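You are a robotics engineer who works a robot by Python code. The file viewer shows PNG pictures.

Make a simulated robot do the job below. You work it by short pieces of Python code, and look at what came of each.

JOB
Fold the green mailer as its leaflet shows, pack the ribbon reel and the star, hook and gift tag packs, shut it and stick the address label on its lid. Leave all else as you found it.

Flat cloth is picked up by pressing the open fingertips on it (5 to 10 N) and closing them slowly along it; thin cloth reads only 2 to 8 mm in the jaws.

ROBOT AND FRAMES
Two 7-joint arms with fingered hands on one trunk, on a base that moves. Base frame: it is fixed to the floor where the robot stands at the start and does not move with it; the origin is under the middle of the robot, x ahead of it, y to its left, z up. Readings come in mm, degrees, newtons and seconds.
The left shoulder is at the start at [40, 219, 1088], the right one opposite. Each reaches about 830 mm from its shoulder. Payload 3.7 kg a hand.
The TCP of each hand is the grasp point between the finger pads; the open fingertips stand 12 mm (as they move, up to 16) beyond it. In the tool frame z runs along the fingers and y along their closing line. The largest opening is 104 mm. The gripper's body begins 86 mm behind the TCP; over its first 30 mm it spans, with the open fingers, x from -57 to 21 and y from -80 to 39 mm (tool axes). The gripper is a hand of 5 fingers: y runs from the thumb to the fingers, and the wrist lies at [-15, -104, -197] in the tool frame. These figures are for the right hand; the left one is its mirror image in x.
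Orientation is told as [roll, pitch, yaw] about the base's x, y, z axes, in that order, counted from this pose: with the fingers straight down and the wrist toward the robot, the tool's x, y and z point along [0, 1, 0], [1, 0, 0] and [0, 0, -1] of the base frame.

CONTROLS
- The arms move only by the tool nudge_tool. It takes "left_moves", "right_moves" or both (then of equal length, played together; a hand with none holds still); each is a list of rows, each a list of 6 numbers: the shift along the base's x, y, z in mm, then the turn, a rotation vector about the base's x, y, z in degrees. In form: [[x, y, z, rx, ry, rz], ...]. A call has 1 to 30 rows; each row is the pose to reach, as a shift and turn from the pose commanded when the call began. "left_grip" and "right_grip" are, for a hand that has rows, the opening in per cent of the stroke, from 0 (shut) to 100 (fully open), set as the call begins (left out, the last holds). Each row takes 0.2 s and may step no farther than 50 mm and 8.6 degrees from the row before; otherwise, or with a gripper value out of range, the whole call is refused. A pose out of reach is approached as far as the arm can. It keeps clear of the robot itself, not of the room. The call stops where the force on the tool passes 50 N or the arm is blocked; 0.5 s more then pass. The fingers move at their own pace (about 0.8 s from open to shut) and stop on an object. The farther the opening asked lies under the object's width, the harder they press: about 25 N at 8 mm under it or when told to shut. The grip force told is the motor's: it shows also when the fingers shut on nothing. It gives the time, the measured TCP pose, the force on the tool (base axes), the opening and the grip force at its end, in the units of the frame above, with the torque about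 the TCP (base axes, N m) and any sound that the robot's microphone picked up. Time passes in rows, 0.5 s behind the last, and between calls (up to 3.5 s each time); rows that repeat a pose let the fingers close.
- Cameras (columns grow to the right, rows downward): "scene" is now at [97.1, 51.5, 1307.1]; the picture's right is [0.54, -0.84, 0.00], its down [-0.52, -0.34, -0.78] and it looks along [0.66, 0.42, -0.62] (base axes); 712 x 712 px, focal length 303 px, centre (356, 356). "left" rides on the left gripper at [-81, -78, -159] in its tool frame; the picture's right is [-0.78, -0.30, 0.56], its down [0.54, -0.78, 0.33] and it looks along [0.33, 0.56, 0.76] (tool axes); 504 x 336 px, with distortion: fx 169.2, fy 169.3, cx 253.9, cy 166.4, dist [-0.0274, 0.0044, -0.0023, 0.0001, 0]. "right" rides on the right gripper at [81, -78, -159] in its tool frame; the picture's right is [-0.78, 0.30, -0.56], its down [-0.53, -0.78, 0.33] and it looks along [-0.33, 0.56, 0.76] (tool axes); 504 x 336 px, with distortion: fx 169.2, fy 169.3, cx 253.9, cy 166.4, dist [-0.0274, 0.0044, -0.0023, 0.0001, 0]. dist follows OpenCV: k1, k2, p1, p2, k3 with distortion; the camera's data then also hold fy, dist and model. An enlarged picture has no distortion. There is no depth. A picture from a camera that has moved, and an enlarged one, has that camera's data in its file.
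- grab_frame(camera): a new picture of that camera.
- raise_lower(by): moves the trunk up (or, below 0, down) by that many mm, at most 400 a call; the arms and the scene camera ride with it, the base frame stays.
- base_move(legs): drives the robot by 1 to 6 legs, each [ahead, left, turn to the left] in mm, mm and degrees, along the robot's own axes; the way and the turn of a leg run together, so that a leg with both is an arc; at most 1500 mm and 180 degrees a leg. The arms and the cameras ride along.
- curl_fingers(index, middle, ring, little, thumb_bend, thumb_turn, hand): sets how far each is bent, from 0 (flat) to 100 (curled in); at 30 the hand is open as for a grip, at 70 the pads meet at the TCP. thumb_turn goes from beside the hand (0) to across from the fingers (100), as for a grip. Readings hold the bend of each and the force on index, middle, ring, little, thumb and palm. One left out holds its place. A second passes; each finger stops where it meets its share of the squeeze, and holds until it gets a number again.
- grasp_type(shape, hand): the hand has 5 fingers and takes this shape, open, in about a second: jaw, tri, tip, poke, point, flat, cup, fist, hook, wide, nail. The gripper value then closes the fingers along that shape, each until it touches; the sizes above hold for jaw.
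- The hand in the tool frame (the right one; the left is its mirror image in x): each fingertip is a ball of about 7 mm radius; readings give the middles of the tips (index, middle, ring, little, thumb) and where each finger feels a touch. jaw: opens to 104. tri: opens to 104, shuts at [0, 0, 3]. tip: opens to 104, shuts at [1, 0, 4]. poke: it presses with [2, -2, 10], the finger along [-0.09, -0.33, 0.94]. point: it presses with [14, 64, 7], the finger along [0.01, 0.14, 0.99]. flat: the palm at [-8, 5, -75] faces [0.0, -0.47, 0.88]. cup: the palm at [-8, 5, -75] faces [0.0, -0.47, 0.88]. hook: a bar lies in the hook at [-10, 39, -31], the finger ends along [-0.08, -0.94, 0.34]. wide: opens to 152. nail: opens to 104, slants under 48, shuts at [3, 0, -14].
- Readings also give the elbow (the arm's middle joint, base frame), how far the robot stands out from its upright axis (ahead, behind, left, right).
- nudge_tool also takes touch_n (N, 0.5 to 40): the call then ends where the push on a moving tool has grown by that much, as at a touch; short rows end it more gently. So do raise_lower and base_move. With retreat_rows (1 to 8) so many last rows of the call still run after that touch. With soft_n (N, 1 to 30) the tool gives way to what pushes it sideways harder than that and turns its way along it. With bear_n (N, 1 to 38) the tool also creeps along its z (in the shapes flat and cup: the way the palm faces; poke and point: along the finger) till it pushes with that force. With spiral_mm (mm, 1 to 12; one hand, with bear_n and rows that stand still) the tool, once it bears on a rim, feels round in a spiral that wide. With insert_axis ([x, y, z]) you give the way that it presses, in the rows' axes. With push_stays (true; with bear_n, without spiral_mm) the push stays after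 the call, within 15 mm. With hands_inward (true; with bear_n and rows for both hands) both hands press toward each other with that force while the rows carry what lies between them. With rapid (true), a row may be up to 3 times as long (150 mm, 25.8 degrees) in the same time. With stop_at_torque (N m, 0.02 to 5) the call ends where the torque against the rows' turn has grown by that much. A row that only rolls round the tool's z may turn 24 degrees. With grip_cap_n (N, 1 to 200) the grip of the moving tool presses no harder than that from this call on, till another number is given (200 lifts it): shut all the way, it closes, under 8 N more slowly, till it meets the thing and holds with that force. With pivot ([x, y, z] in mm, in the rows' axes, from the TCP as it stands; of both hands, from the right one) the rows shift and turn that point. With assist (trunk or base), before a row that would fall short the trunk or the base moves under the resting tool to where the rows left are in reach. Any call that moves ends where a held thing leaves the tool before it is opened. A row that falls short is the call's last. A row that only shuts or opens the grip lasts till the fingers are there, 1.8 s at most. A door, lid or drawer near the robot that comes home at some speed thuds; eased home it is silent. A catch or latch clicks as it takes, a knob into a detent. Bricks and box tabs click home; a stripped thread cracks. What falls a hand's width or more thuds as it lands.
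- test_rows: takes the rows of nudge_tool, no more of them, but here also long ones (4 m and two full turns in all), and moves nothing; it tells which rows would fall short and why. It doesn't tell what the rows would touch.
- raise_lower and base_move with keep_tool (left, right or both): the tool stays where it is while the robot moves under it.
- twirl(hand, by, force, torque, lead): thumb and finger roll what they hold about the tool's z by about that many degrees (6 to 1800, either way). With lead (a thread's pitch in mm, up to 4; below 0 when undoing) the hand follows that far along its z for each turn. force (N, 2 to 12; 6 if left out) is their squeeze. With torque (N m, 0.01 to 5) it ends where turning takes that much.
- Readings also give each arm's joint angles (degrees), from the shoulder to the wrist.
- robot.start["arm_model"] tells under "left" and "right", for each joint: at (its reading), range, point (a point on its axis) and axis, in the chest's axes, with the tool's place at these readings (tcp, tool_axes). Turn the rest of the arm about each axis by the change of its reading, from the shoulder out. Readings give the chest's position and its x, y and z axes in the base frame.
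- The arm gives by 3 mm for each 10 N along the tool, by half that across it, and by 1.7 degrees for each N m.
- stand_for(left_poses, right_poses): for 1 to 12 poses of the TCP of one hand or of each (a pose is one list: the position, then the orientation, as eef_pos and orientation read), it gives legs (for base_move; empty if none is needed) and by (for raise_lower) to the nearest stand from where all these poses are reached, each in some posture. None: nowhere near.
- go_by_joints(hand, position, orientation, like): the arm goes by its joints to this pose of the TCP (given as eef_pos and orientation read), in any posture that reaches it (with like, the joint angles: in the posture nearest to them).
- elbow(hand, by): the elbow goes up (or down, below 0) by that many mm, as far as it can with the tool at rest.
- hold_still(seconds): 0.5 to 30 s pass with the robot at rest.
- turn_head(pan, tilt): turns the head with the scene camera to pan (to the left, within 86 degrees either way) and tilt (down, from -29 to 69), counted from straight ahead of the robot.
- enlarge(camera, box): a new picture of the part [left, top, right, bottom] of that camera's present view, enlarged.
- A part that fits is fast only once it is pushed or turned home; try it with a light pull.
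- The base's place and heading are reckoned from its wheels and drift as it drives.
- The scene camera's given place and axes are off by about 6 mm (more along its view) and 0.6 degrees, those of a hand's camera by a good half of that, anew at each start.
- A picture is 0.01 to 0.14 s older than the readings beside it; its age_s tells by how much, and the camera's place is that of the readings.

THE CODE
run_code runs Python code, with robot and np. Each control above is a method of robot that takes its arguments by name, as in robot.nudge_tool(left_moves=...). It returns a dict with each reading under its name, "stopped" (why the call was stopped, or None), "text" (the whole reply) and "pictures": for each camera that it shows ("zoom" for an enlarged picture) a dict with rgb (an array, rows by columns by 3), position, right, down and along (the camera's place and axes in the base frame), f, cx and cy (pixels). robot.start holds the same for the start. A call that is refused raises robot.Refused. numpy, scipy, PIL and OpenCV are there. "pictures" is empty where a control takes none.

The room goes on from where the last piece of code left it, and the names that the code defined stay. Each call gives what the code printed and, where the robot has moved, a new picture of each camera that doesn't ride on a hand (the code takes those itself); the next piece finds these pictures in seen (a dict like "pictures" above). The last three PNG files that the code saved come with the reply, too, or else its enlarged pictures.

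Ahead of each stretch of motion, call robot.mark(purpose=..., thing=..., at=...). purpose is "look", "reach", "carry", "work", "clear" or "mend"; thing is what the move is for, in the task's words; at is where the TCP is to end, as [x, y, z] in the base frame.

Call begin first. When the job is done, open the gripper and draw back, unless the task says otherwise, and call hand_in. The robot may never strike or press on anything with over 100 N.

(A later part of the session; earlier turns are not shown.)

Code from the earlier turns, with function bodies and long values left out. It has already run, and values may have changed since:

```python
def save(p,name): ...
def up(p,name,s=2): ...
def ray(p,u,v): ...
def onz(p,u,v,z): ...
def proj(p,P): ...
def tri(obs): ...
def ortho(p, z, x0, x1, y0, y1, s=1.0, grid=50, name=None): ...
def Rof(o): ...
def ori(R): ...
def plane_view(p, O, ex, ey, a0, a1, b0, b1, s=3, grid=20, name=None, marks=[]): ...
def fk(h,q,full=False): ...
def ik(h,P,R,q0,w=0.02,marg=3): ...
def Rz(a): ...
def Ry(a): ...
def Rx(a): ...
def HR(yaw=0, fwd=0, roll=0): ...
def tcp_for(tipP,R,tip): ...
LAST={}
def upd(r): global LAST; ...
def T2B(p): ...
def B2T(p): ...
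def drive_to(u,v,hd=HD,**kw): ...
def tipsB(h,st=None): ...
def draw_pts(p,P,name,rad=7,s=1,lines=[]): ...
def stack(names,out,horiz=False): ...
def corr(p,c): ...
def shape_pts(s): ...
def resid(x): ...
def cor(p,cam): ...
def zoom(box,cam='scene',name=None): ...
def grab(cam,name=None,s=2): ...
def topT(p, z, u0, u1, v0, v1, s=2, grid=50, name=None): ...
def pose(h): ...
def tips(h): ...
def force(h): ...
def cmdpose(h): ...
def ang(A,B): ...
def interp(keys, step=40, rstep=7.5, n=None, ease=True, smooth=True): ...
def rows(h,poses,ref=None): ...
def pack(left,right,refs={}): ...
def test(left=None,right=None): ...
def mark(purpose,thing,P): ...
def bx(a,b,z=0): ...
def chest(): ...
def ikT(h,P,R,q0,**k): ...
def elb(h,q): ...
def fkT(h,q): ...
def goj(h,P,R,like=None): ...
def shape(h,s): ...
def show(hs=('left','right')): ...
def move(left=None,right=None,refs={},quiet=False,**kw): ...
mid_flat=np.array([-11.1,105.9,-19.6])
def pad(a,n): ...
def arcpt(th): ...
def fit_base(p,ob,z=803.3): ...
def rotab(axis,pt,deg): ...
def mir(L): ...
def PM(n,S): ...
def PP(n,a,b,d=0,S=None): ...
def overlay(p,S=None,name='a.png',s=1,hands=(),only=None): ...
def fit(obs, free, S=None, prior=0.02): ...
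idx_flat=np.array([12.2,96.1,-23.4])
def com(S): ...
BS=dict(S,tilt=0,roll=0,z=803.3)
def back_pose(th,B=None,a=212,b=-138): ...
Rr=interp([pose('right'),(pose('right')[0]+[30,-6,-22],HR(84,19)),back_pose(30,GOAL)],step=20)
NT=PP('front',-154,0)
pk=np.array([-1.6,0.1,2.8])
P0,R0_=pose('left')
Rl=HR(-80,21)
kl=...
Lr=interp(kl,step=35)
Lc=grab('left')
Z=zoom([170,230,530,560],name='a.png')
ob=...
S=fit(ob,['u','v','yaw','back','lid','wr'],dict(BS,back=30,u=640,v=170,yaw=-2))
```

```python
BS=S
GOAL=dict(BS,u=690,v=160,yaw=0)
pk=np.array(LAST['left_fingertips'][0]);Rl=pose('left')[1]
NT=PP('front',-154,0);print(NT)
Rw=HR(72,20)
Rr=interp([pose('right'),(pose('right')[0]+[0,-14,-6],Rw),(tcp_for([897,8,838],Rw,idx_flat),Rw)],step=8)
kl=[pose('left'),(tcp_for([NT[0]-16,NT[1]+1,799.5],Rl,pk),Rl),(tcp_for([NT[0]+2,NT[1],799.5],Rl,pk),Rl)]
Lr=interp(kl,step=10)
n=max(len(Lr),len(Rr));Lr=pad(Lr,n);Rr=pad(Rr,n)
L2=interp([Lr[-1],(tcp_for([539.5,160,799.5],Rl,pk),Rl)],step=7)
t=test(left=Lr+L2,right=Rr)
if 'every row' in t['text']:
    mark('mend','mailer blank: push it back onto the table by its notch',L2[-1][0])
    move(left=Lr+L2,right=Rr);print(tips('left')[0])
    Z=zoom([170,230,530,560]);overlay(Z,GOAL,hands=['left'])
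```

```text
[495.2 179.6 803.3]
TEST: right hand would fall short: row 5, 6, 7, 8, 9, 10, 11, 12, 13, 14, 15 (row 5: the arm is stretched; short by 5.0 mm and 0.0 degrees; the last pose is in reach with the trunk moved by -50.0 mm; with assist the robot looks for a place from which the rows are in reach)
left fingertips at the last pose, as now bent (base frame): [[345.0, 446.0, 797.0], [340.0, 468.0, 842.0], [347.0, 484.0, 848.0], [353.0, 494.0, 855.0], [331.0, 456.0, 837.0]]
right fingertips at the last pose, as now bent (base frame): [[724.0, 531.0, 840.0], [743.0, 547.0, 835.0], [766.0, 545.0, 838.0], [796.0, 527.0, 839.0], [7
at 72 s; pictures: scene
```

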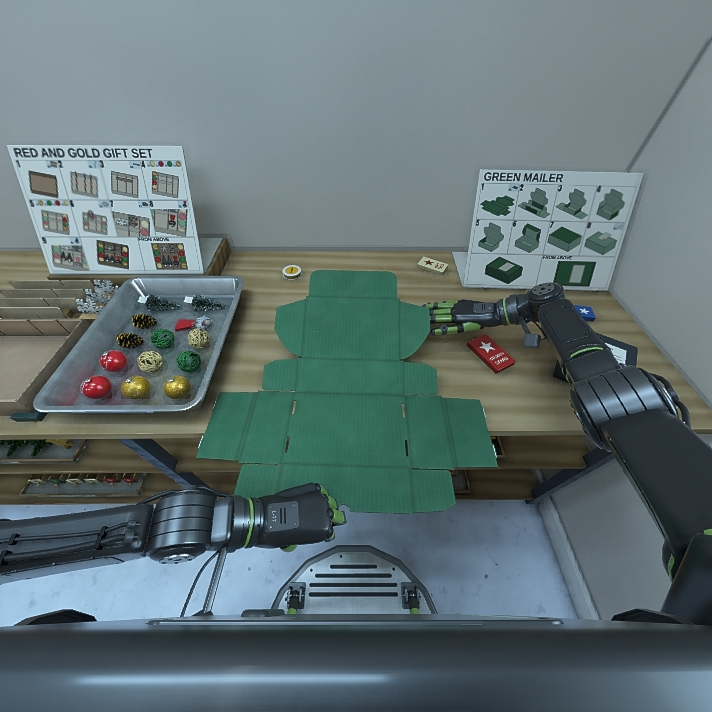

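```python
Rw=HR(66,20)
Rr=interp([pose('right'),(pose('right')[0]+[-2,-16,-5],HR(71,20)),(tcp_for([888,-8,841],Rw,idx_flat),Rw)],step=8)
n=max(len(Lr),len(Rr));Lr=pad(Lr,n);Rr=pad(Rr,n)
t=test(left=Lr+L2,right=Rr)
if 'every row' in t['text']:
    mark('mend','mailer blank: push it back onto the table by its notch',L2[-1][0])
    move(left=Lr+L2,right=Rr);print(tips('left')[0])
    Z=zoom([170,230,530,560]);overlay(Z,GOAL,hands=['left'])
```

```text
TEST: every row is in reach
left fingertips at the last pose, as now bent (base frame): [[345.0, 446.0, 797.0], [340.0, 468.0, 842.0], [347.0, 484.0, 848.0], [353.0, 494.0, 855.0], [331.0, 456.0, 837.0]]
right fingertips at the last pose, as now bent (base frame): [[726.0, 513.0, 843.0], [747.0, 527.0, 838.0], [769.0, 522.0, 841.0], [797.0, 501.0, 842.0], [708.0, 463.0, 850.0]]
left P [544.8 160.6 799. ] ori [ -0.3 -20.5 -79.9] F [ 0.2 -0.2 -0.4] Tq [0.02, -0.01, -0.01] w 0.0 ff [0.3, 0.0, 0.0, 0.0, 0.1, 0.1] q [40, 49, -84, 125, 48, -25, -4] elb [456. 610. 998.]
right P [865.2 -86.8 785.6] ori [ -0.1 -20.   65.9] F [-0.7  0.6 -0.1] Tq [-0.01, -0.02, 0.03] w 0.0 ff [0.0, 0.1, 0.0, 0.0, 0.0, 0.0] q [48, 28, -29, 39, 98, -71, -87] elb [ 526. -198.  992.]
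[542.8 159.5 796.3]
at 75 s; pictures: scene, a.png
```

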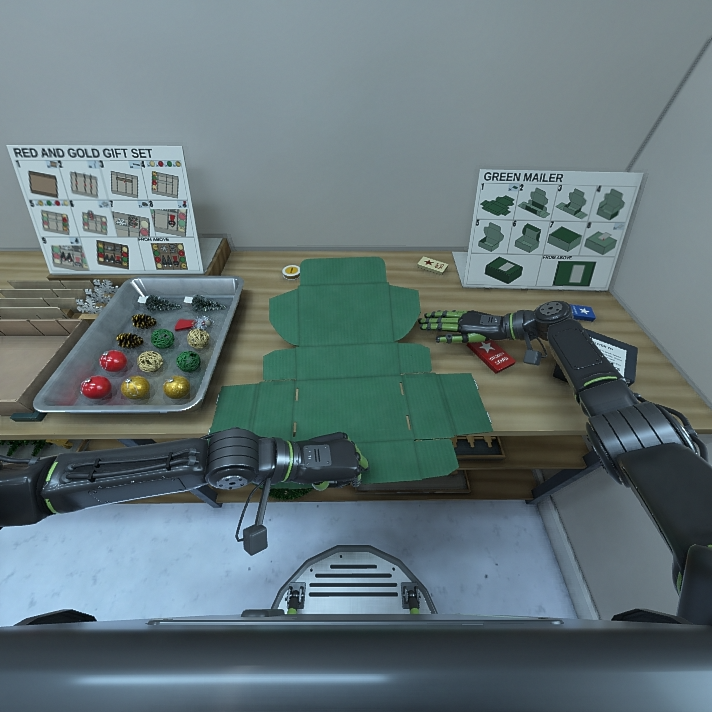

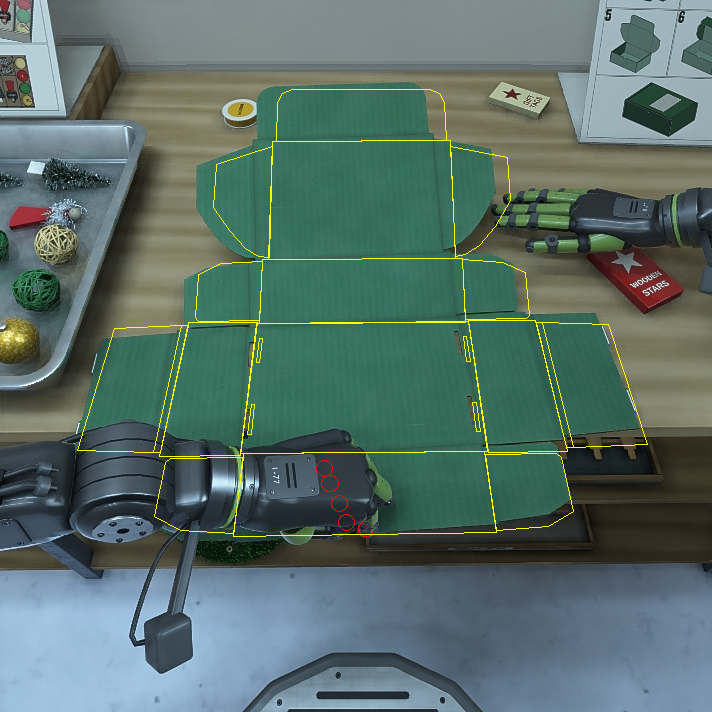

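```python
Z=zoom([170,230,530,560],name='a.png')
ob=[(Z,'base',41,114,(250,354)),(Z,'base',-41,114,(245,424)),(Z,'base',41,-114,(457,343)),(Z,'base',-41,-114,(471,410)),(Z,'ir',-72,-279.5,(641,432)),(Z,'ir',72,-279.5,(596,313)),
(Z,'wl',275,177.5,(197,165)),(Z,'lid',305,109.5,(251,141)),(Z,'lid',305,-109.5,(433,133)),(Z,'wr',275,-177.5,(492,148)),(Z,'bl',136,191,(184,279)),(Z,'br',136,-191,(514,264))]
BS=fit(ob,['u','v','yaw','back','lid','wr'],dict(GOAL,yaw=3))
midL=mid_flat*[-1,1,1];idxL=idx_flat*[-1,1,1]
Rh=HR(-25,19);tgt=PP('base',-4,0);Ph=tcp_for(tgt+[0,0,11],Rh,midL)
P0,R0_=pose('left')
L1=interp([(P0,R0_),(P0+[-10,0,12],HR(-78,20)),(P0+[-12,10,45],HR(-62,20))],step=20)
L2=interp([L1[-1],(Ph+[-25,10,40],HR(-35,19)),(Ph,Rh)],step=30)
t=test(left=L1+L2);print(Ph+Rh@[15,-104,-197])
if 'every row' in t['text']:
    mark('reach','base of the mailer: hold it down',tgt)
    move(left=L1);shape('left','flat')
    move(left=interp([pose('left'),(Ph+[-25,10,40],HR(-35,19)),(Ph,Rh)],step=30));print(tips('left'))
    P,R=pose('left');move(left=[(P-[0,0,4],R)]*6,refs={'left':(P,R)},bear_n=12,push_stays=True);print(tips('left'))
```

```text
{'u': 690.8, 'v': 167.1, 'yaw': 3.0, 'back': 30.3, 'lid': -3.6, 'wr': 15.1} res [ 0.7  0.4  0.9 -0.2  0.6  0.7 -0.5  1.  -1.9 -2.2 -0.9  0.8 -0.7  0.7  2.2 -1.2  0.5  0.5  0.1 -0.  -0.7  0.7  0.   0.6]
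TEST: every row is in reach
left fingertips at the last pose, as now bent (base frame): [[371.0, 505.0, 759.0], [349.0, 512.0, 805.0], [340.0, 527.0, 811.0], [336.0, 538.0, 818.0], [355.0, 498.0, 800.0]]
[456.3 278.7 913.7]
left P [529.3 170.1 845.2] ori [  0.2 -20.2 -62. ] F [ 0.4 -0.9 -0.4] Tq [-0.01, -0.02, 0.01] w 0.0 ff [0.1, 0.0, 0.1, 0.1, 0.0, 0.1] q [20, 48, -67, 141, 16, -46, 24] elb [399. 608. 961.]
None [3.0, 4.0, 7.0, 15.0, 35.0, 29.0] [[-9.9, 91.8, -19.2], [11.1, 100.6, -12.7], [32.2, 89.9, -16.9], [56.6, 67.0, -28.5], [-43.9, 54.4, -45.9]]
left P [598.4 197.1 760.4] ori [ -0.3 -18.9 -25. ] F [-0.1  0.6 -0.7] Tq [0.04, -0.02, 0.02] w 96.1 ff [0.1, 0.1, 0.1, 0.0, 0.0, 0.0] q [-1, 32, -55, 126, -21, -56, 48] elb [319. 540. 889.]
[[668.4 150.5 814.3]
 [688.1 167.1 812.6]
 [687.8 192.2 814.5]
 [676.1 221.7 819.9]
 [616.3 144.  823.5]]
left P [599.1 196.8 749.3] ori [ -0.1 -21.  -25.1] F [ 2.2 -0.1  9.5] Tq [-0.28, -0.71, 0.0] w 0.0 ff [3.7, 2.7, 3.8, 0.0, 0.0, 0.0] q [-3, 32, -55, 124, -25, -51, 50] elb [308. 537. 890.]
[[667.6 151.7 808.6]
 [687.3 168.  809.4]
 [689.3 192.  808.7]
 [674.8 222.1 811.1]
 [614.8 144.5 813.7]]
at 82 s; pictures: scene, a.png
```

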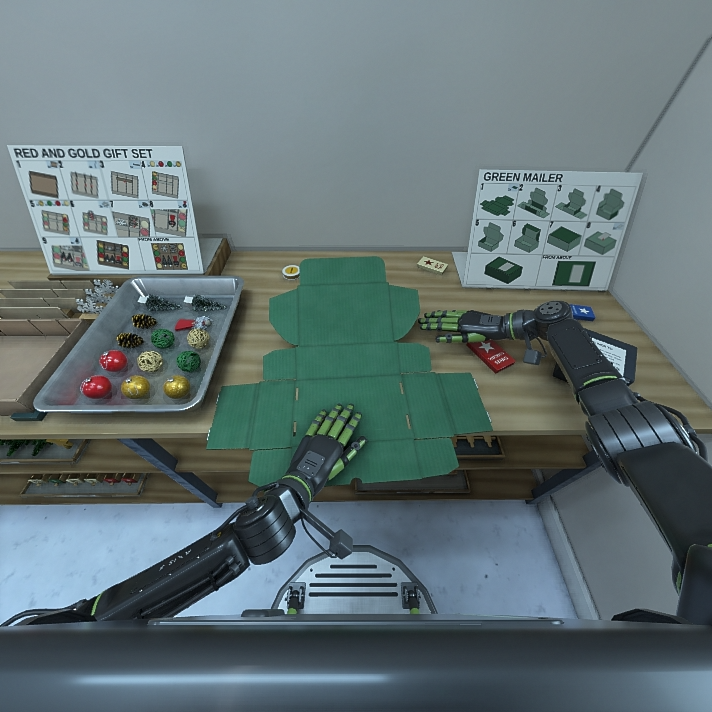

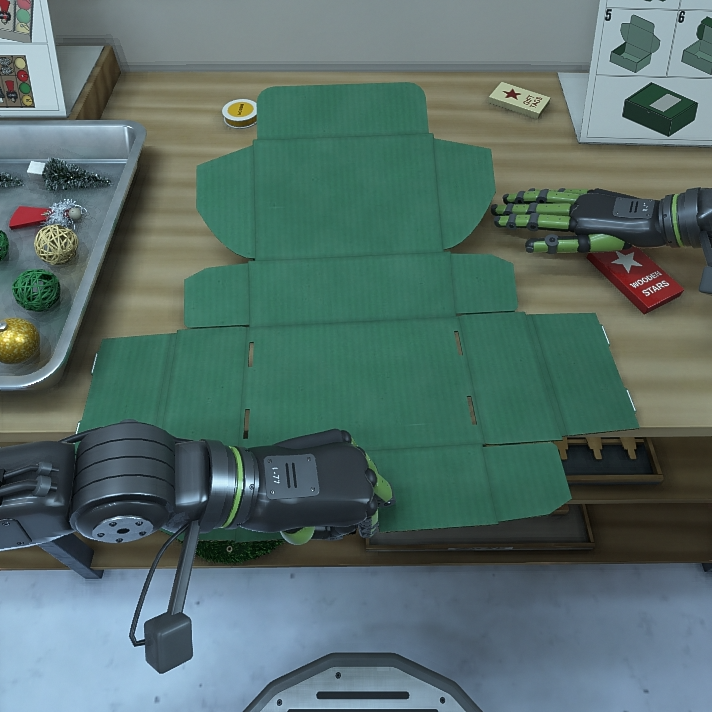

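```python
def back_pose(th,B=None,a=210,b=-134):
    S=dict(B or BS,back=th,lid=0,wr=0);y=np.interp(th,[20,35,65,130,170],[60,68,92,96,92]);R=HR(y,np.interp(th,[17,65,120,170],[20.6,18,18,14]))
    return tcp_for(PP('wr',a,b,-10,S),R,idx_flat),R
R1_=interp([pose('right'),back_pose(21)],step=14)
ths=np.r_[np.linspace(26,156,21),160,162]
Rr=R1_+[back_pose(t) for t in ths];print(len(Rr))
t=test(right=Rr)
if 'every row' in t['text']:
    mark('work','back wall of the mailer: fold it well over to set the crease',Rr[-1][0])
    r=move(right=Rr);print(r['t']);show(['left']);print(tips('right')[0],LAST.get('right_touch'))
    Z=zoom([170,270,560,620]);overlay(Z,dict(BS,back=155,lid=5,wr=25));Rc=grab('right');overlay(Rc,dict(BS,back=155,lid=5,wr=25),'b.png',s=2);Lc=grab('left');overlay(Lc,dict(BS,back=155,lid=5,wr=25),'c.png',s=2)
```

```text
28
TEST: every row is in reach
right fingertips at the last pose, as now bent (base frame): [[513.0, 407.0, 853.0], [525.0, 428.0, 847.0], [547.0, 434.0, 851.0], [581.0, 428.0, 855.0], [518.0, 355.0, 863.0]]
right P [670.9 -56.3 807.2] ori [  0.3 -16.2  91.8] F [ 3.9 -2.2  5.5] Tq [0.66, 0.23, -0.41] w 0.0 ff [2.7, 4.2, 0.0, 0.0, 0.0, 0.1] q [25, 48, -30, 89, 105, -78, -79] elb [ 408. -288.  978.]
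88.1
left P [599.2 196.7 750.2] ori [ -0.1 -21.5 -25. ] F [-1.5 -0.5 11.3] Tq [-0.34, -1.01, 0.02] w 0.0 ff [2.8, 6.5, 2.7, 0.1, 0.0, 0.0] q [-3, 32, -54, 124, -26, -50, 50] elb [309. 538. 888.]
[656.1  29.4 858.1] [[13.9, 98.2, -19.8], [-12.4, 110.3, -18.0], None, None, None]
at 88 s; pictures: scene, a.png, b.png, c.png
```

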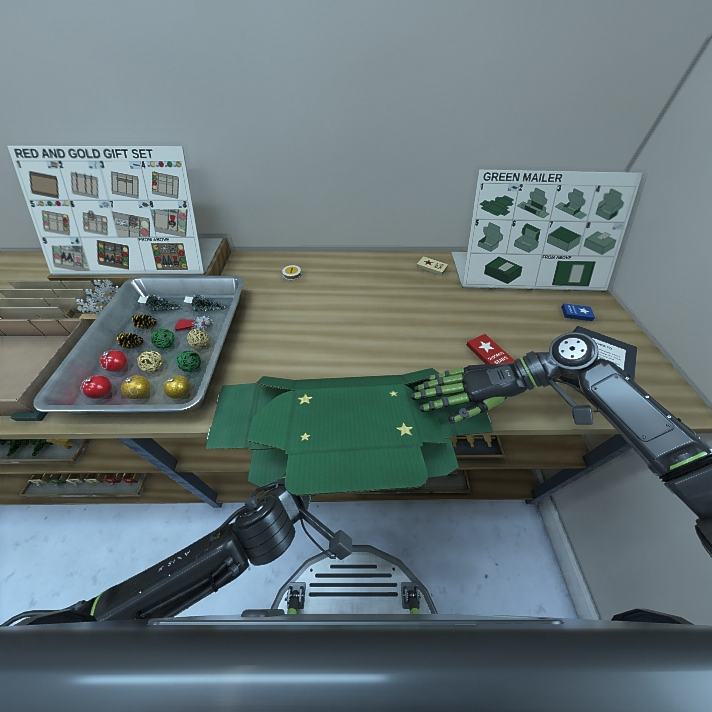

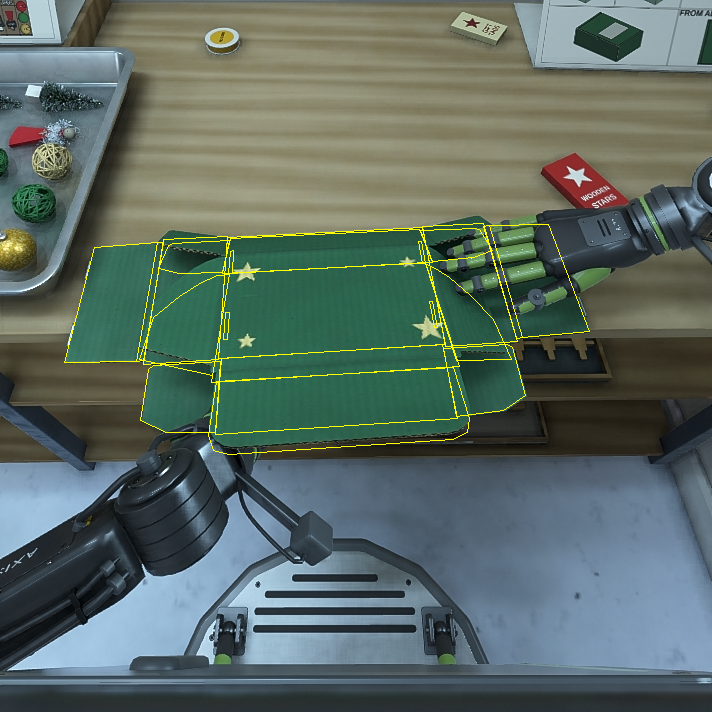

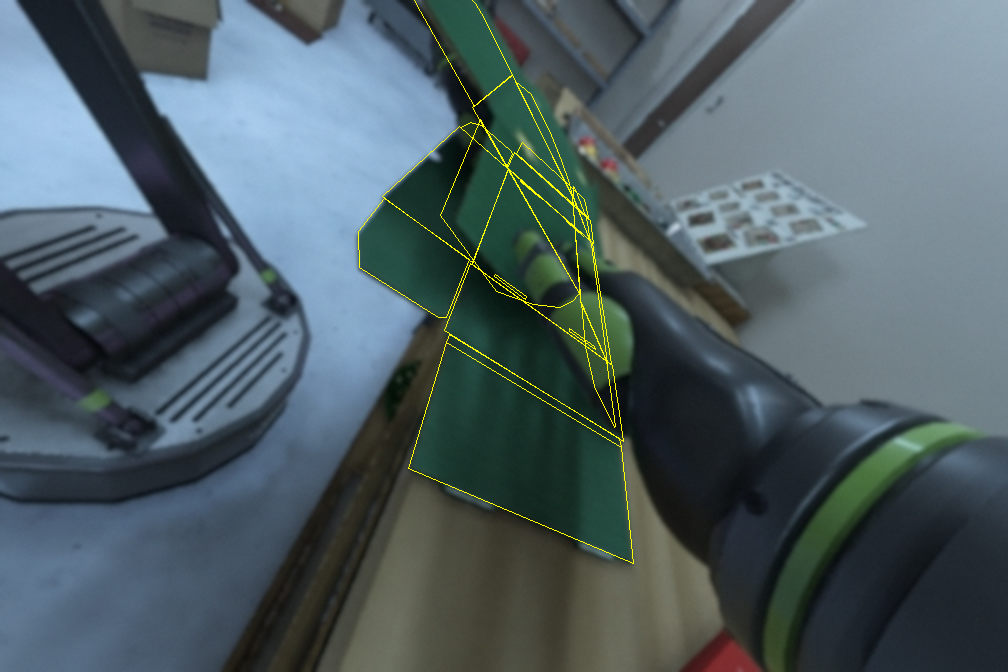

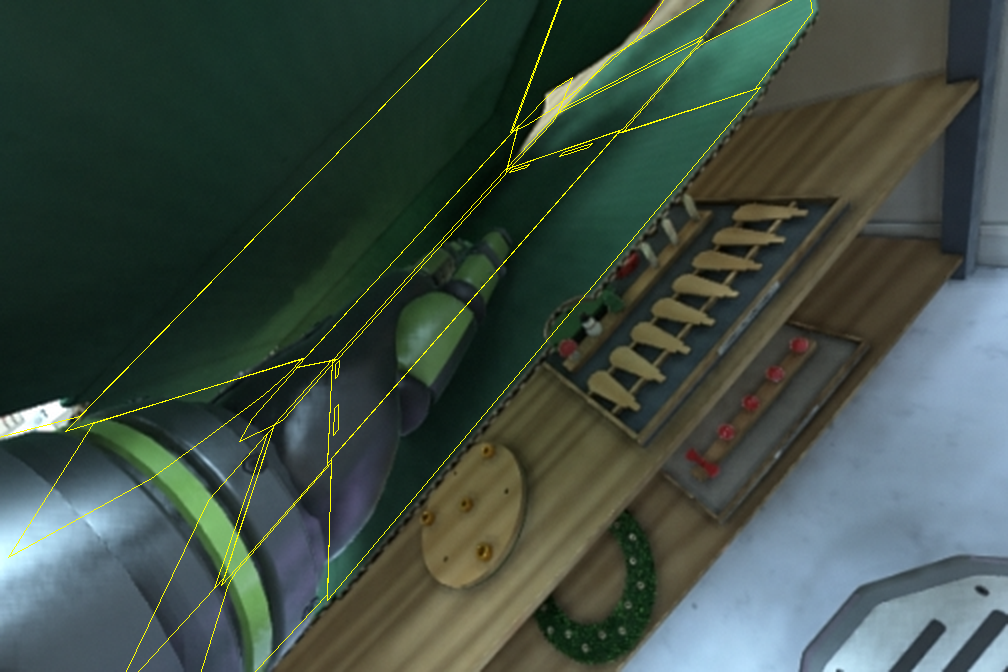

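```python
Z=zoom([230,340,490,520],name='a.png');Rc=zoom([170,0,340,230],'right');up(Rc,'b.png');Lc=zoom([180,0,420,160],'left');up(Lc,'c.png')
```

```text
at 88 s; pictures: a.png, b.png, c.png
```

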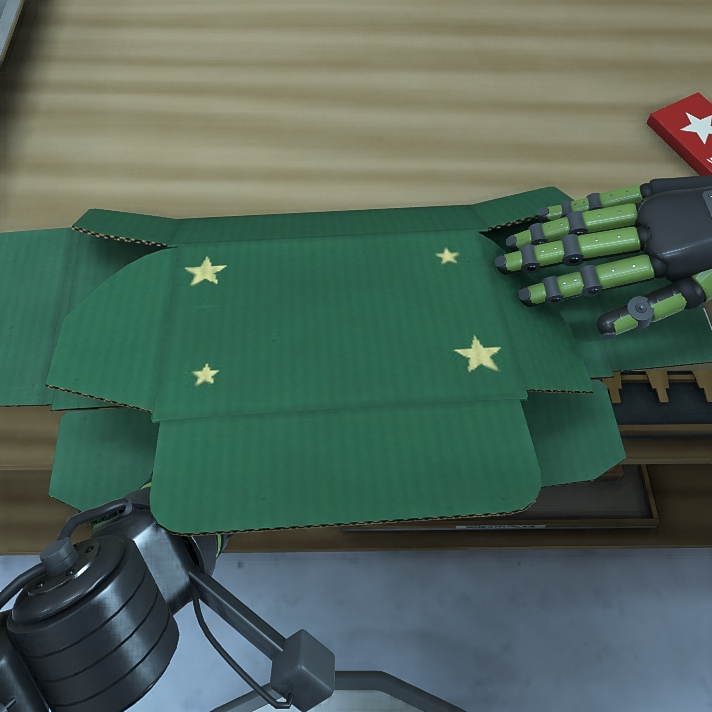

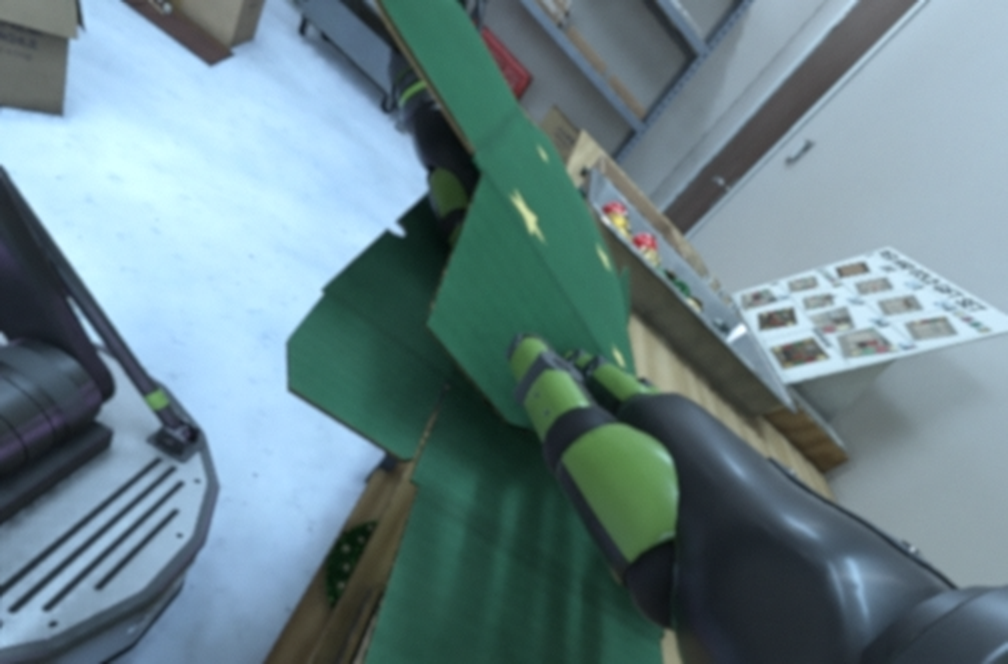

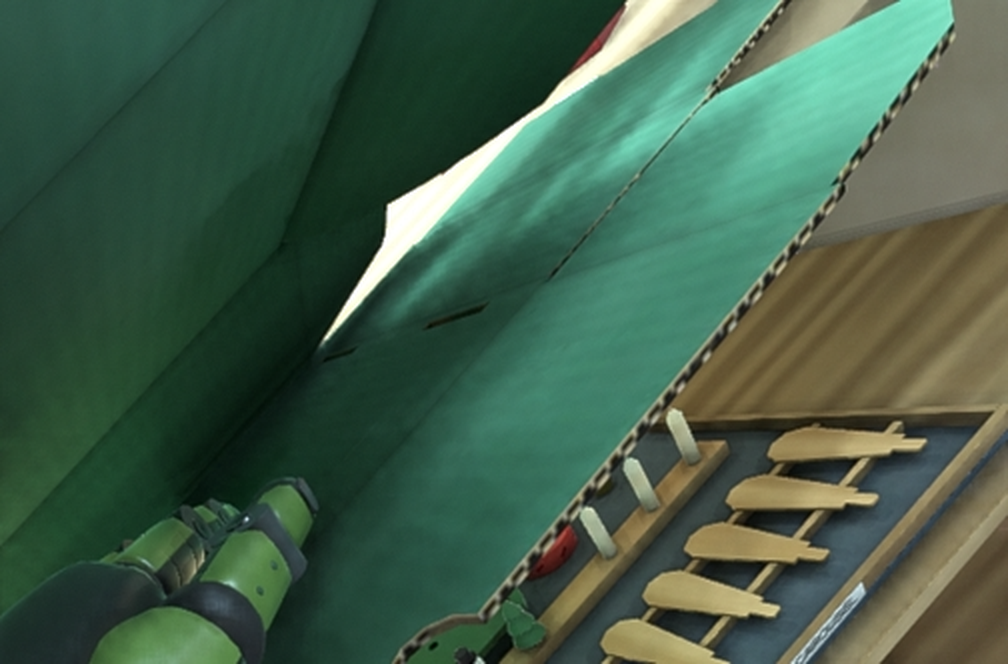

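```python
ob=[(Z,'bl',83,189,(92,209),-3),(Z,'bl',136,191,(72,227),-3),(Z,'bl',152,117.5,(168,245),-3),(Z,'br',83,-189,(554,186),-3),(Z,'back',154,109.5,(177,246),-3),(Z,'back',154,-109.5,(480,231),-3),(Z,'lid',305,109.5,(153,421),-3),(Z,'lid',305,-109.5,(527,399),-3),(Z,'wl',275,177.5,(47,384),-3),(Z,'wr',275,-177.5,(593,390),-3),(Z,'back',77.5,117.5,(176,218),-3),(Z,'back',77.5,-117.5,(474,204),-3),(Rc,'wr',275,-177.5,(214.5,161.5),-3),(Rc,'lid',305,-109.5,(238,79),-3)]
S=fit(ob,['back','lid','bl','br','wr','wl'],dict(BS,back=150,lid=5,wr=25,bl=-20,br=-20))
for i in range(2):
    r=upd(robot.hold_still(seconds=1.5));print(r['t'],LAST['right_finger forces'],force('right'))
```

```text
{'back': 140.6, 'lid': 24.4, 'bl': -10.4, 'br': -10.2, 'wr': 32.4, 'wl': -0.5} res [-1.  -0.1 -1.2 -0.2 -1.1  0.4 -3.6  0.7  0.2 -0.4 -5.2 -0.7 -1.8 -0.7 -2.9 -1.5 -3.1  0.9  1.9  0.6  4.8  0.2 -8.9  0.  -1.7  0.8 -1.2  0.1]
89.6 [0.0, 7.1, 0.0, 0.0, 0.0, 0.0] [ 4.3 -2.1  7.3]
91.1 [0.1, 7.9, 0.1, 0.0, 0.0, 0.1] [ 4.5 -2.8  6.6]
at 91 s; pictures: scene
```

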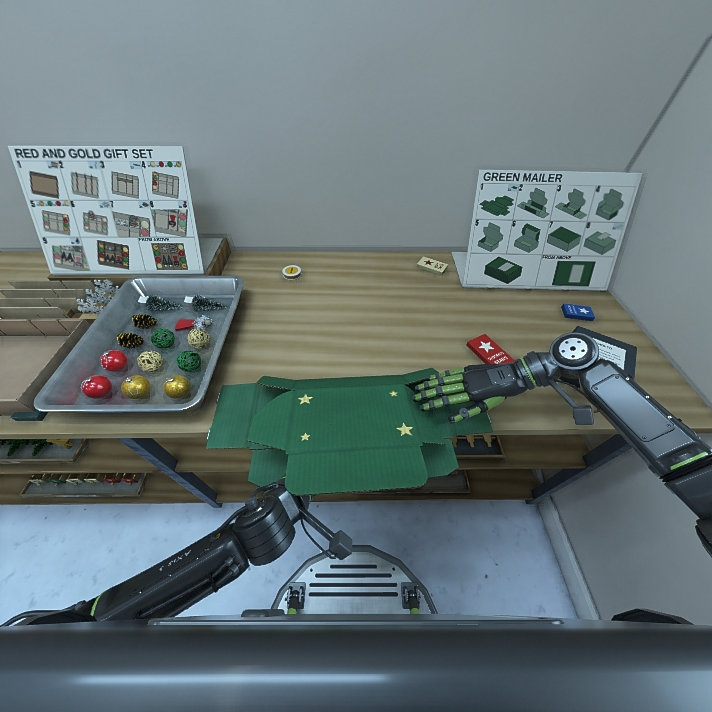

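```python
Rr=[back_pose(t) for t in np.r_[160,np.linspace(154,80,11),76]]
mark('clear','back wall of the mailer: let it spring back',Rr[-1][0])
r=move(right=Rr);print(LAST.get('right_touch'))
Z=zoom([200,200,520,500],name='a.png');Rc=grab('right','b.png');Lc=grab('left','c.png')
```

```text
right P [832.4 -44.3 874.9] ori [ -0.1 -16.6  93.5] F [-0.1 -0.4 -0.4] Tq [0.03, 0.0, -0.01] w 96.1 ff [0.0, 0.0, 0.0, 0.1, 0.0, 0.0] q [61, 26, -37, 40, 98, -94, -90] elb [ 562. -186. 1039.]
[None, [-8.2, 110.1, -18.0], None, None, None]
at 94 s; pictures: scene, a.png, b.png, c.png
```

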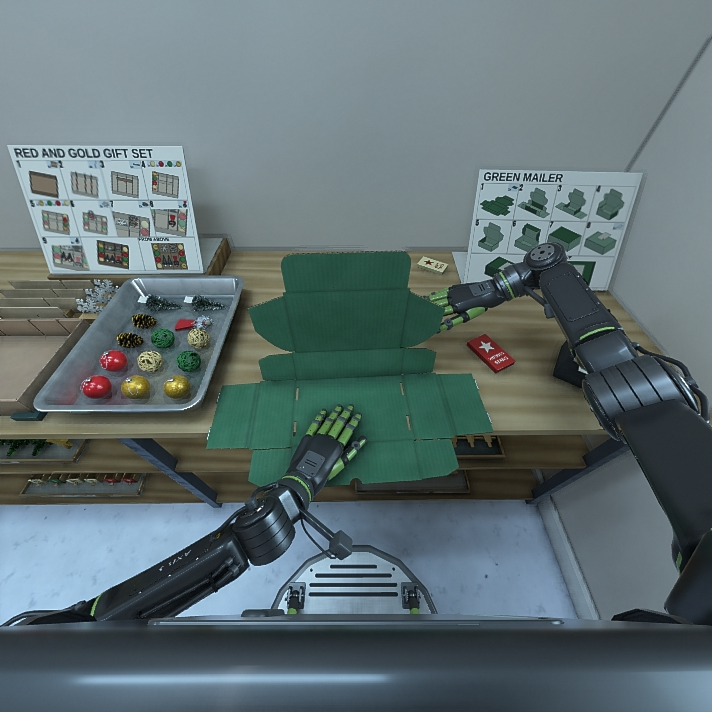

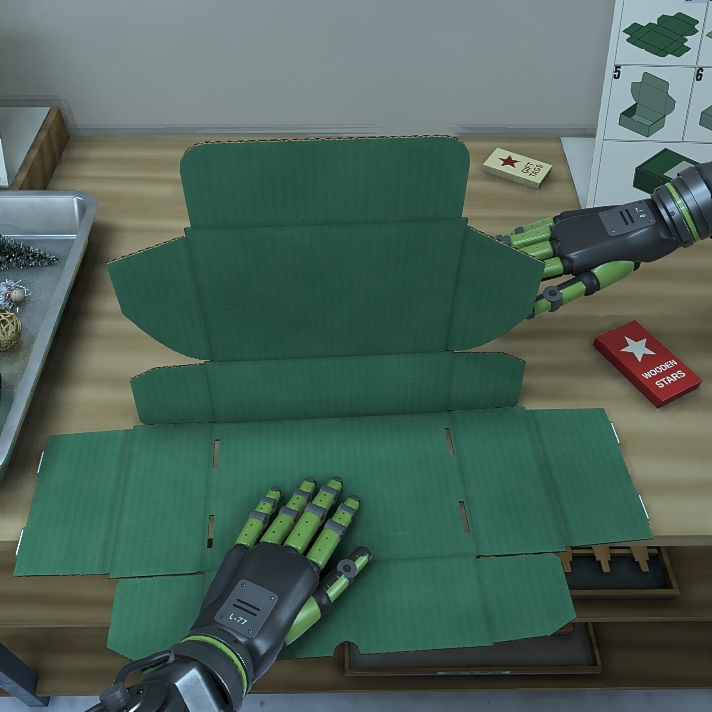

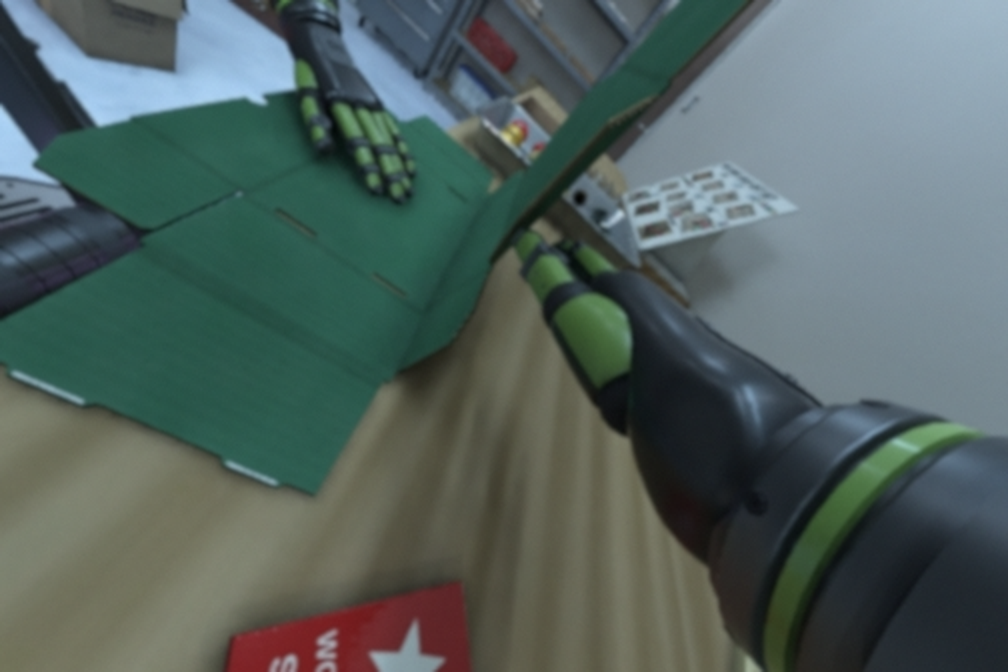

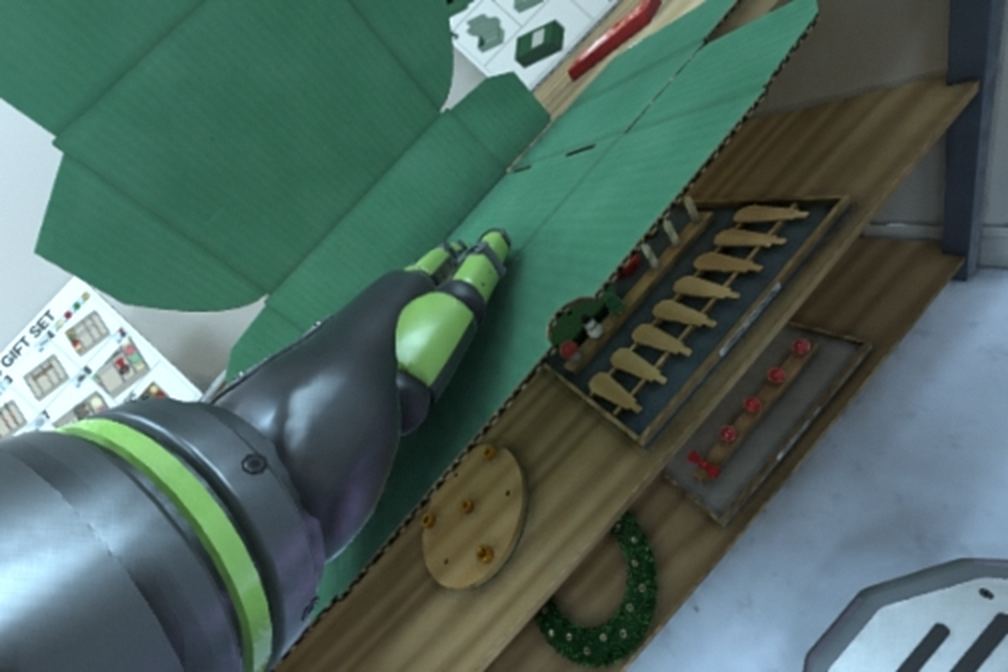

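```python
ob=[(Z,'base',41,114,(216,453)),(Z,'base',-41,114,(211,531)),(Z,'base',41,-114,(449,441)),(Z,'base',-41,-114,(464,517)),(Z,'il',-72,279.5,(14,575)),(Z,'ir',-72,-279.5,(651,538)),
(Z,'bl',136,191,(131,379)),(Z,'br',136,-191,(525,361)),(Z,'back',154,109.5,(211,361)),(Z,'back',154,-109.5,(447,351)),(Z,'lid',305,109.5,(185,229)),(Z,'lid',305,-109.5,(467,219)),(Z,'wl',275,177.5,(108,264)),(Z,'wr',275,-177.5,(543,264)),
(Lc,'wl',275,177.5,(17.5,125.5)),(Lc,'lid',305,109.5,(26.5,70)),(Lc,'back',154,109.5,(133,147.5)),(Lc,'back',154,-109.5,(220,55)),(Lc,'br',136,-191,(257,36))]
BS=fit(ob,['u','v','yaw','back','lid','bl','br','wr','wl'],dict(BS,back=65,lid=15))
print(np.linalg.inv(PM('lid',BS))@np.c_[tips('right'),np.ones(5)].T);overlay(Z)
```

```text
{'u': 691.4, 'v': 166.0, 'yaw': 2.9, 'back': 76.3, 'lid': 10.7, 'bl': -3.3, 'br': -2.8, 'wr': 19.2, 'wl': -0.1} res [ 0.5 -0.2  0.2 -0.5 -0.1  0.  -0.7 -0.6 -0.3 -0.1  1.8 -0.3 -0.6 -0.2  0.1  0.3  2.6  1.4 -2.3  1.1  0.9  0.3 -1.1  0.4 -1.2 -0.8  1.4  0.2 -0.6
  0.2  0.5  1.6  1.5 -0.1  0.5  2.1 -0.7  0.3]
[[ 205.2  203.6  206.4  210.7  213.3]
 [-132.3 -120.6 -130.8 -155.9 -177.1]
 [ -19.9  -43.6  -64.6  -86.4    7.1]
 [   1.     1.     1.     1.     1. ]]
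at 94 s; pictures: a.png
```

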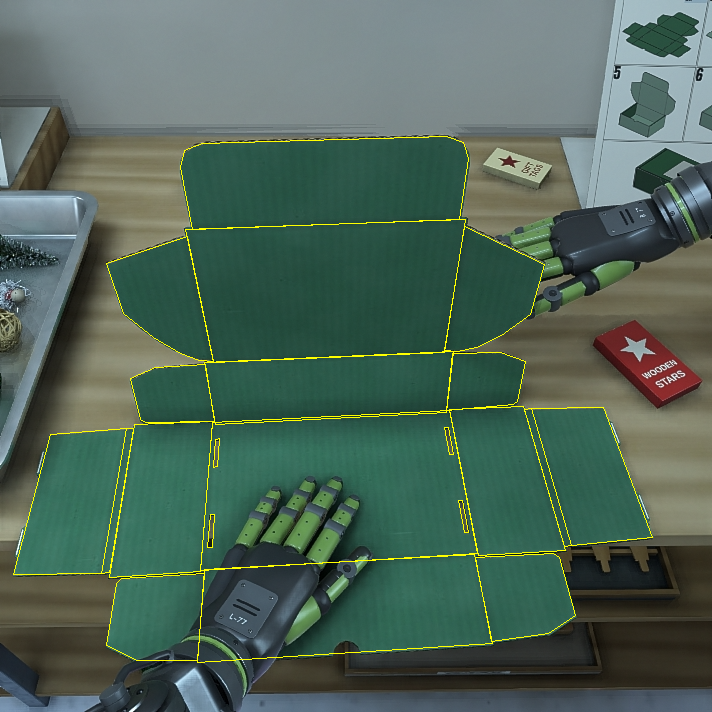

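```python
pkR=np.array([1.6,0.1,2.8])
Rh=HR(82,20);tgt=PP('base',22,-55);Ph=tcp_for(tgt+[0,0,9],Rh,pkR)
P0,R0_=pose('right')
Ra=interp([(P0,R0_),(P0+[0,-50,0],HR(90,18)),(P0+[-60,-75,5],HR(85,19)),(np.array([690,-45,885]),Rh)],step=35)
Rb=interp([Ra[-1],(Ph+[-5,-40,50],Rh),(Ph,Rh)],step=35)
def front_pose(th,r=58,b=45):
    S=dict(BS,front=th);R=HR(np.interp(th,[0,90,150],[-52,-45,-38]),np.interp(th,[0,40,90,150],[30,24,8,-12]))
    return tcp_for(PP('front',-77.5-r,b,-9.5,S),R,midL),R
P0,R0_=pose('left');F0,FR=front_pose(-8)
La=interp([(P0,R0_),(P0+[-10,3,25],R0_),(F0+[-35,25,62],HR(-45,26)),(F0+[-48,30,18],FR),(F0+[-35,22,-4],FR),(F0,FR)],step=35)
print(len(Ra),len(Rb),len(La))
t1=test(right=Ra+Rb);t2=test(left=La+[front_pose(t) for t in np.linspace(0,152,12)])
print(F0+np.array(LAST['left_fingertips'])@FR.T)
```

```text
9 7 11
TEST: every row is in reach
right fingertips at the last pose, as now bent (base frame): [[469.0, 576.0, 870.0], [484.0, 596.0, 868.0], [508.0, 597.0, 869.0], [539.0, 584.0, 870.0], [465.0, 523.0, 878.0]]
TEST: left hand would fall short: row 17, 18, 19, 20, 21, 22, 23 (row 17: joint 4 at its end (1 is at the shoulder); short by 7.0 mm and 2.0 degrees; another posture of the arm reaches the last pose; with assist the robot looks for a place from which the rows are in reach)
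left fingertips at the last pose, as now bent (base frame): [[398.0, 530.0, 831.0], [409.0, 553.0, 823.0], [402.0, 574.0, 830.0], [386.0, 598.0, 848.0], [366.0, 503.0, 863.0]]
[[530.2 198.7 783.6]
 [555.6 203.6 784.7]
 [566.1 224.6 784.5]
 [568.7 258.4 786.1]
 [480.1 216.4 785.1]]
at 94 s; pictures: scene
```

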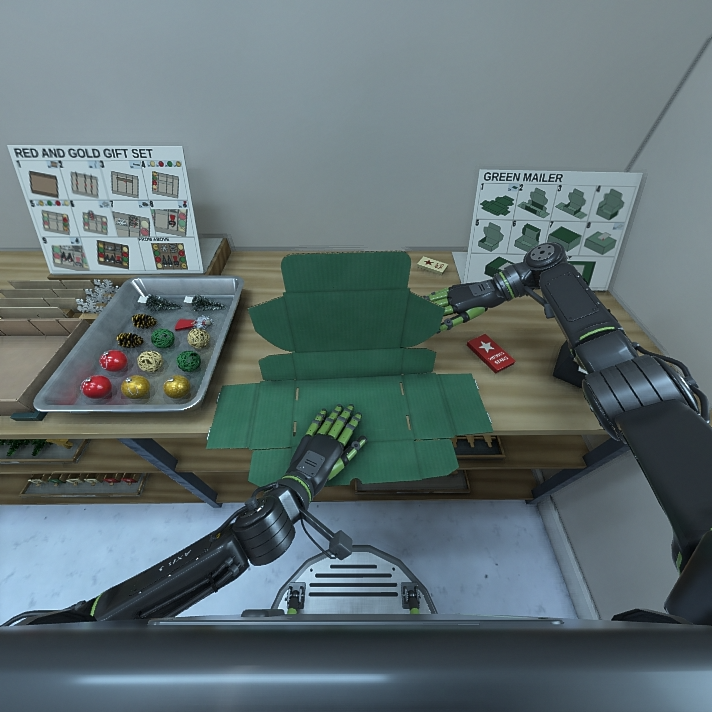

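```python
FLATR=np.array([[12.2,96.1,-23.4],[-11.1,105.9,-19.6],[-32.0,96.7,-23.6],[-53.8,72.1,-30.4],[40.8,55.4,-47.0]]);FLATL=FLATR*[-1,1,1]
def touch_pose(pan,a,b,S,R,tipset,lead,which=(0,1,2,3),gap=0):
    # hand pose with tip `lead` behind the point (a,b) of the panel's outer face, backed off so that no listed tip cuts the face
    M=PM(pan,S);n=M[:3,2];P=tcp_for(PP(pan,a,b,-9.5-gap,S),R,tipset[lead])
    d=max(((tipset[i]-tipset[lead])@R.T)@n for i in which)
    return P-n*d,R
for yaws,fw,b in [([-35,-30,-25],[30,25,14,6],10),([-35,-30,-25],[30,26,18,12],10),([-40,-30,-20],[30,26,18,12],25)]:
    def front_pose(th,r=60):
        R=HR(np.interp(th,[0,90,150],yaws),np.interp(th,[0,40,90,150],fw))
        return touch_pose('front',-77.5-r,b,dict(BS,front=th),R,FLATL,1,(0,1,2))
    F0,FR=front_pose(-8)
    La=interp([(P0,R0_),(P0+[-10,3,25],R0_),(F0+[-35,20,62],HR(-32,26)),(F0+[-48,25,18],FR),(F0+[-35,18,-4],FR),(F0,FR)],step=35)
    t2=test(left=La+[front_pose(t) for t in np.linspace(0,152,12)])
```

```text
TEST: left hand would fall short: row 18, 19, 20 (row 18: joint 4 at its end (1 is at the shoulder); short by 11.0 mm and 2.0 degrees; another posture of the arm reaches the last pose; with assist the robot looks for a place from which the rows are in reach)
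left fingertips at the last pose, as now bent (base frame): [[427.0, 502.0, 829.0], [433.0, 527.0, 825.0], [421.0, 546.0, 828.0], [395.0, 564.0, 841.0], [393.0, 466.0, 850.0]]
TEST: every row is in reach
left fingertips at the last pose, as now bent (base frame): [[427.0, 502.0, 828.0], [434.0, 527.0, 825.0], [421.0, 546.0, 827.0], [394.0, 564.0, 838.0], [392.0, 466.0, 845.0]]
TEST: left hand would fall short: row 19 (row 19: joint 4 at its end (1 is at the shoulder); short by 14.0 mm and 3.0 degrees; another posture of the arm reaches the last pose; with assist the robot looks for a place from which the rows are in reach)
left fingertips at the last pose, as now bent (base frame): [[420.0, 514.0, 828.0], [425.0, 539.0, 825.0], [410.0, 557.0, 827.0], [381.0, 573.0, 838.0], [388.0, 475.0, 845.0]]
at 94 s; pictures: scene
```

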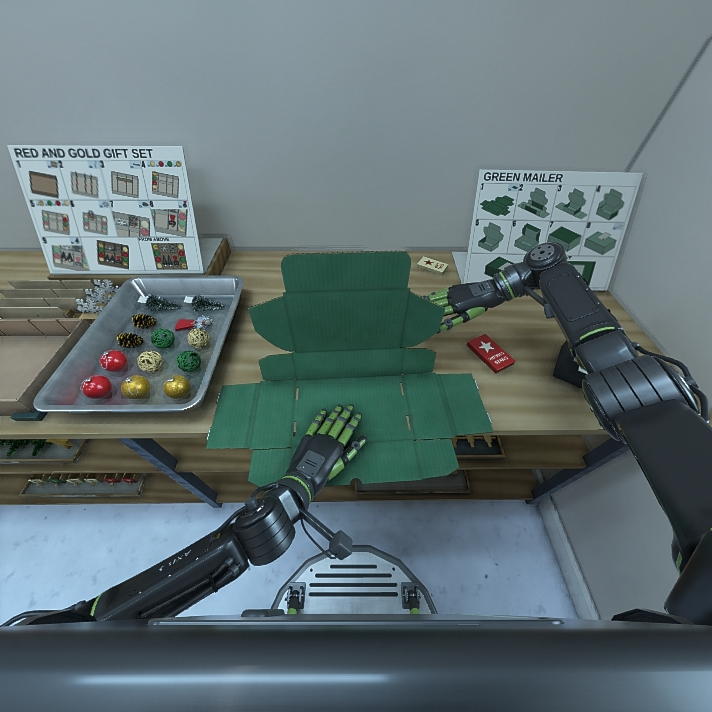

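```python
yaws,fw,b=[-35,-30,-25],[30,26,18,12],14
def front_pose(th,r=58):
    R=HR(np.interp(th,[0,90,150],yaws),np.interp(th,[0,40,90,150],fw))
    return touch_pose('front',-77.5-r,b,dict(BS,front=th),R,FLATL,1,(0,1,2))
mark('reach','base of the mailer: hold it down',tgt)
move(right=Ra);shape('right','poke')
P0,R0_=pose('left');F0,FR=front_pose(-8)
La=interp([(P0,R0_),(P0+[-10,3,25],R0_),(F0+[-35,20,62],HR(-32,26)),(F0+[-48,25,18],FR),(F0+[-35,18,-4],FR),(F0,FR)],step=35)
Rb=interp([pose('right'),(Ph+[-5,-40,50],Rh),(Ph,Rh)],n=len(La))
t=test(left=La,right=Rb)
if 'every row' in t['text']:
    mark('reach','under the front wall of the mailer',F0)
    move(left=La,right=Rb)
    P,R=pose('right');move(right=[(P-[0,0,3],R)]*6,refs={'right':(P,R)},bear_n=16,push_stays=True);print(tips('right')[0]);print(tips('left'))
    Z=zoom([200,200,560,560]);overlay(Z,hands=['left','right'])
```

```text
right P [688.2 -43.3 884.7] ori [ -0.3 -19.6  82.1] F [ 0.3  0.2 -0.2] Tq [-0.01, -0.01, 0.01] w 96.1 ff [0.1, 0.0, 0.0, 0.0, 0.0, 0.0] q [26, 52, -25, 98, 106, -72, -64] elb [ 408. -298.  992.]
None [66.0, 90.0, 93.0, 93.0, 100.0, 94.0] [[1.7, 6.0, 5.3], [-9.3, -4.1, -41.8], [-24.7, -6.9, -51.8], [-38.1, -9.3, -57.0], [11.0, 1.2, -38.5]]
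TEST: every row is in reach
left fingertips at the last pose, as now bent (base frame): [[340.0, 442.0, 775.0], [352.0, 465.0, 774.0], [342.0, 487.0, 775.0], [316.0, 508.0, 776.0], [296.0, 412.0, 776.0]]
right fingertips at the last pose, as now bent (base frame): [[515.0, 514.0, 812.0], [537.0, 497.0, 853.0], [554.0, 498.0, 861.0], [567.0, 501.0, 865.0], [516.0, 493.0, 851.0]]
left P [480.4 212.6 709.7] ori [  0.3 -27.4 -35.1] F [ 0.5 -0.7 -0.4] Tq [-0.02, 0.03, 0.01] w 0.1 ff [0.0, 0.0, 0.0, 0.0, 0.1, 0.0] q [-25, 40, -54, 121, -64, -29, 75] elb [215. 577. 936.]
right P [719.4 109.4 814.5] ori [ -0.1 -19.7  81.9] F [0.1 0.  0.7] Tq [0.01, -0.01, 0.01] w 0.0 ff [0.0, 0.1, 0.0, 0.0, 0.0, 0.1] q [32, 31, -40, 91, 88, -61, -57] elb [ 458. -207.  940.]
right P [720.3 111.5 812.2] ori [ -0.2 -20.6  82.1] F [-1.8 -2.  16.4] Tq [0.1, 0.07, 0.03] w 0.0 ff [15.8, 0.1, 0.1, 0.0, 0.1, 0.0] q [32, 31, -40, 90, 89, -61, -59] elb [ 461. -206.  938.]
[718.2 112.9 809.6]
[[533.8 161.3 771.4]
 [556.2 172.6 777.6]
 [561.1 196.2 776.8]
 [553.3 228.3 778.3]
 [480.8 162.2 777.7]]
at 103 s; pictures: scene, a.png
```

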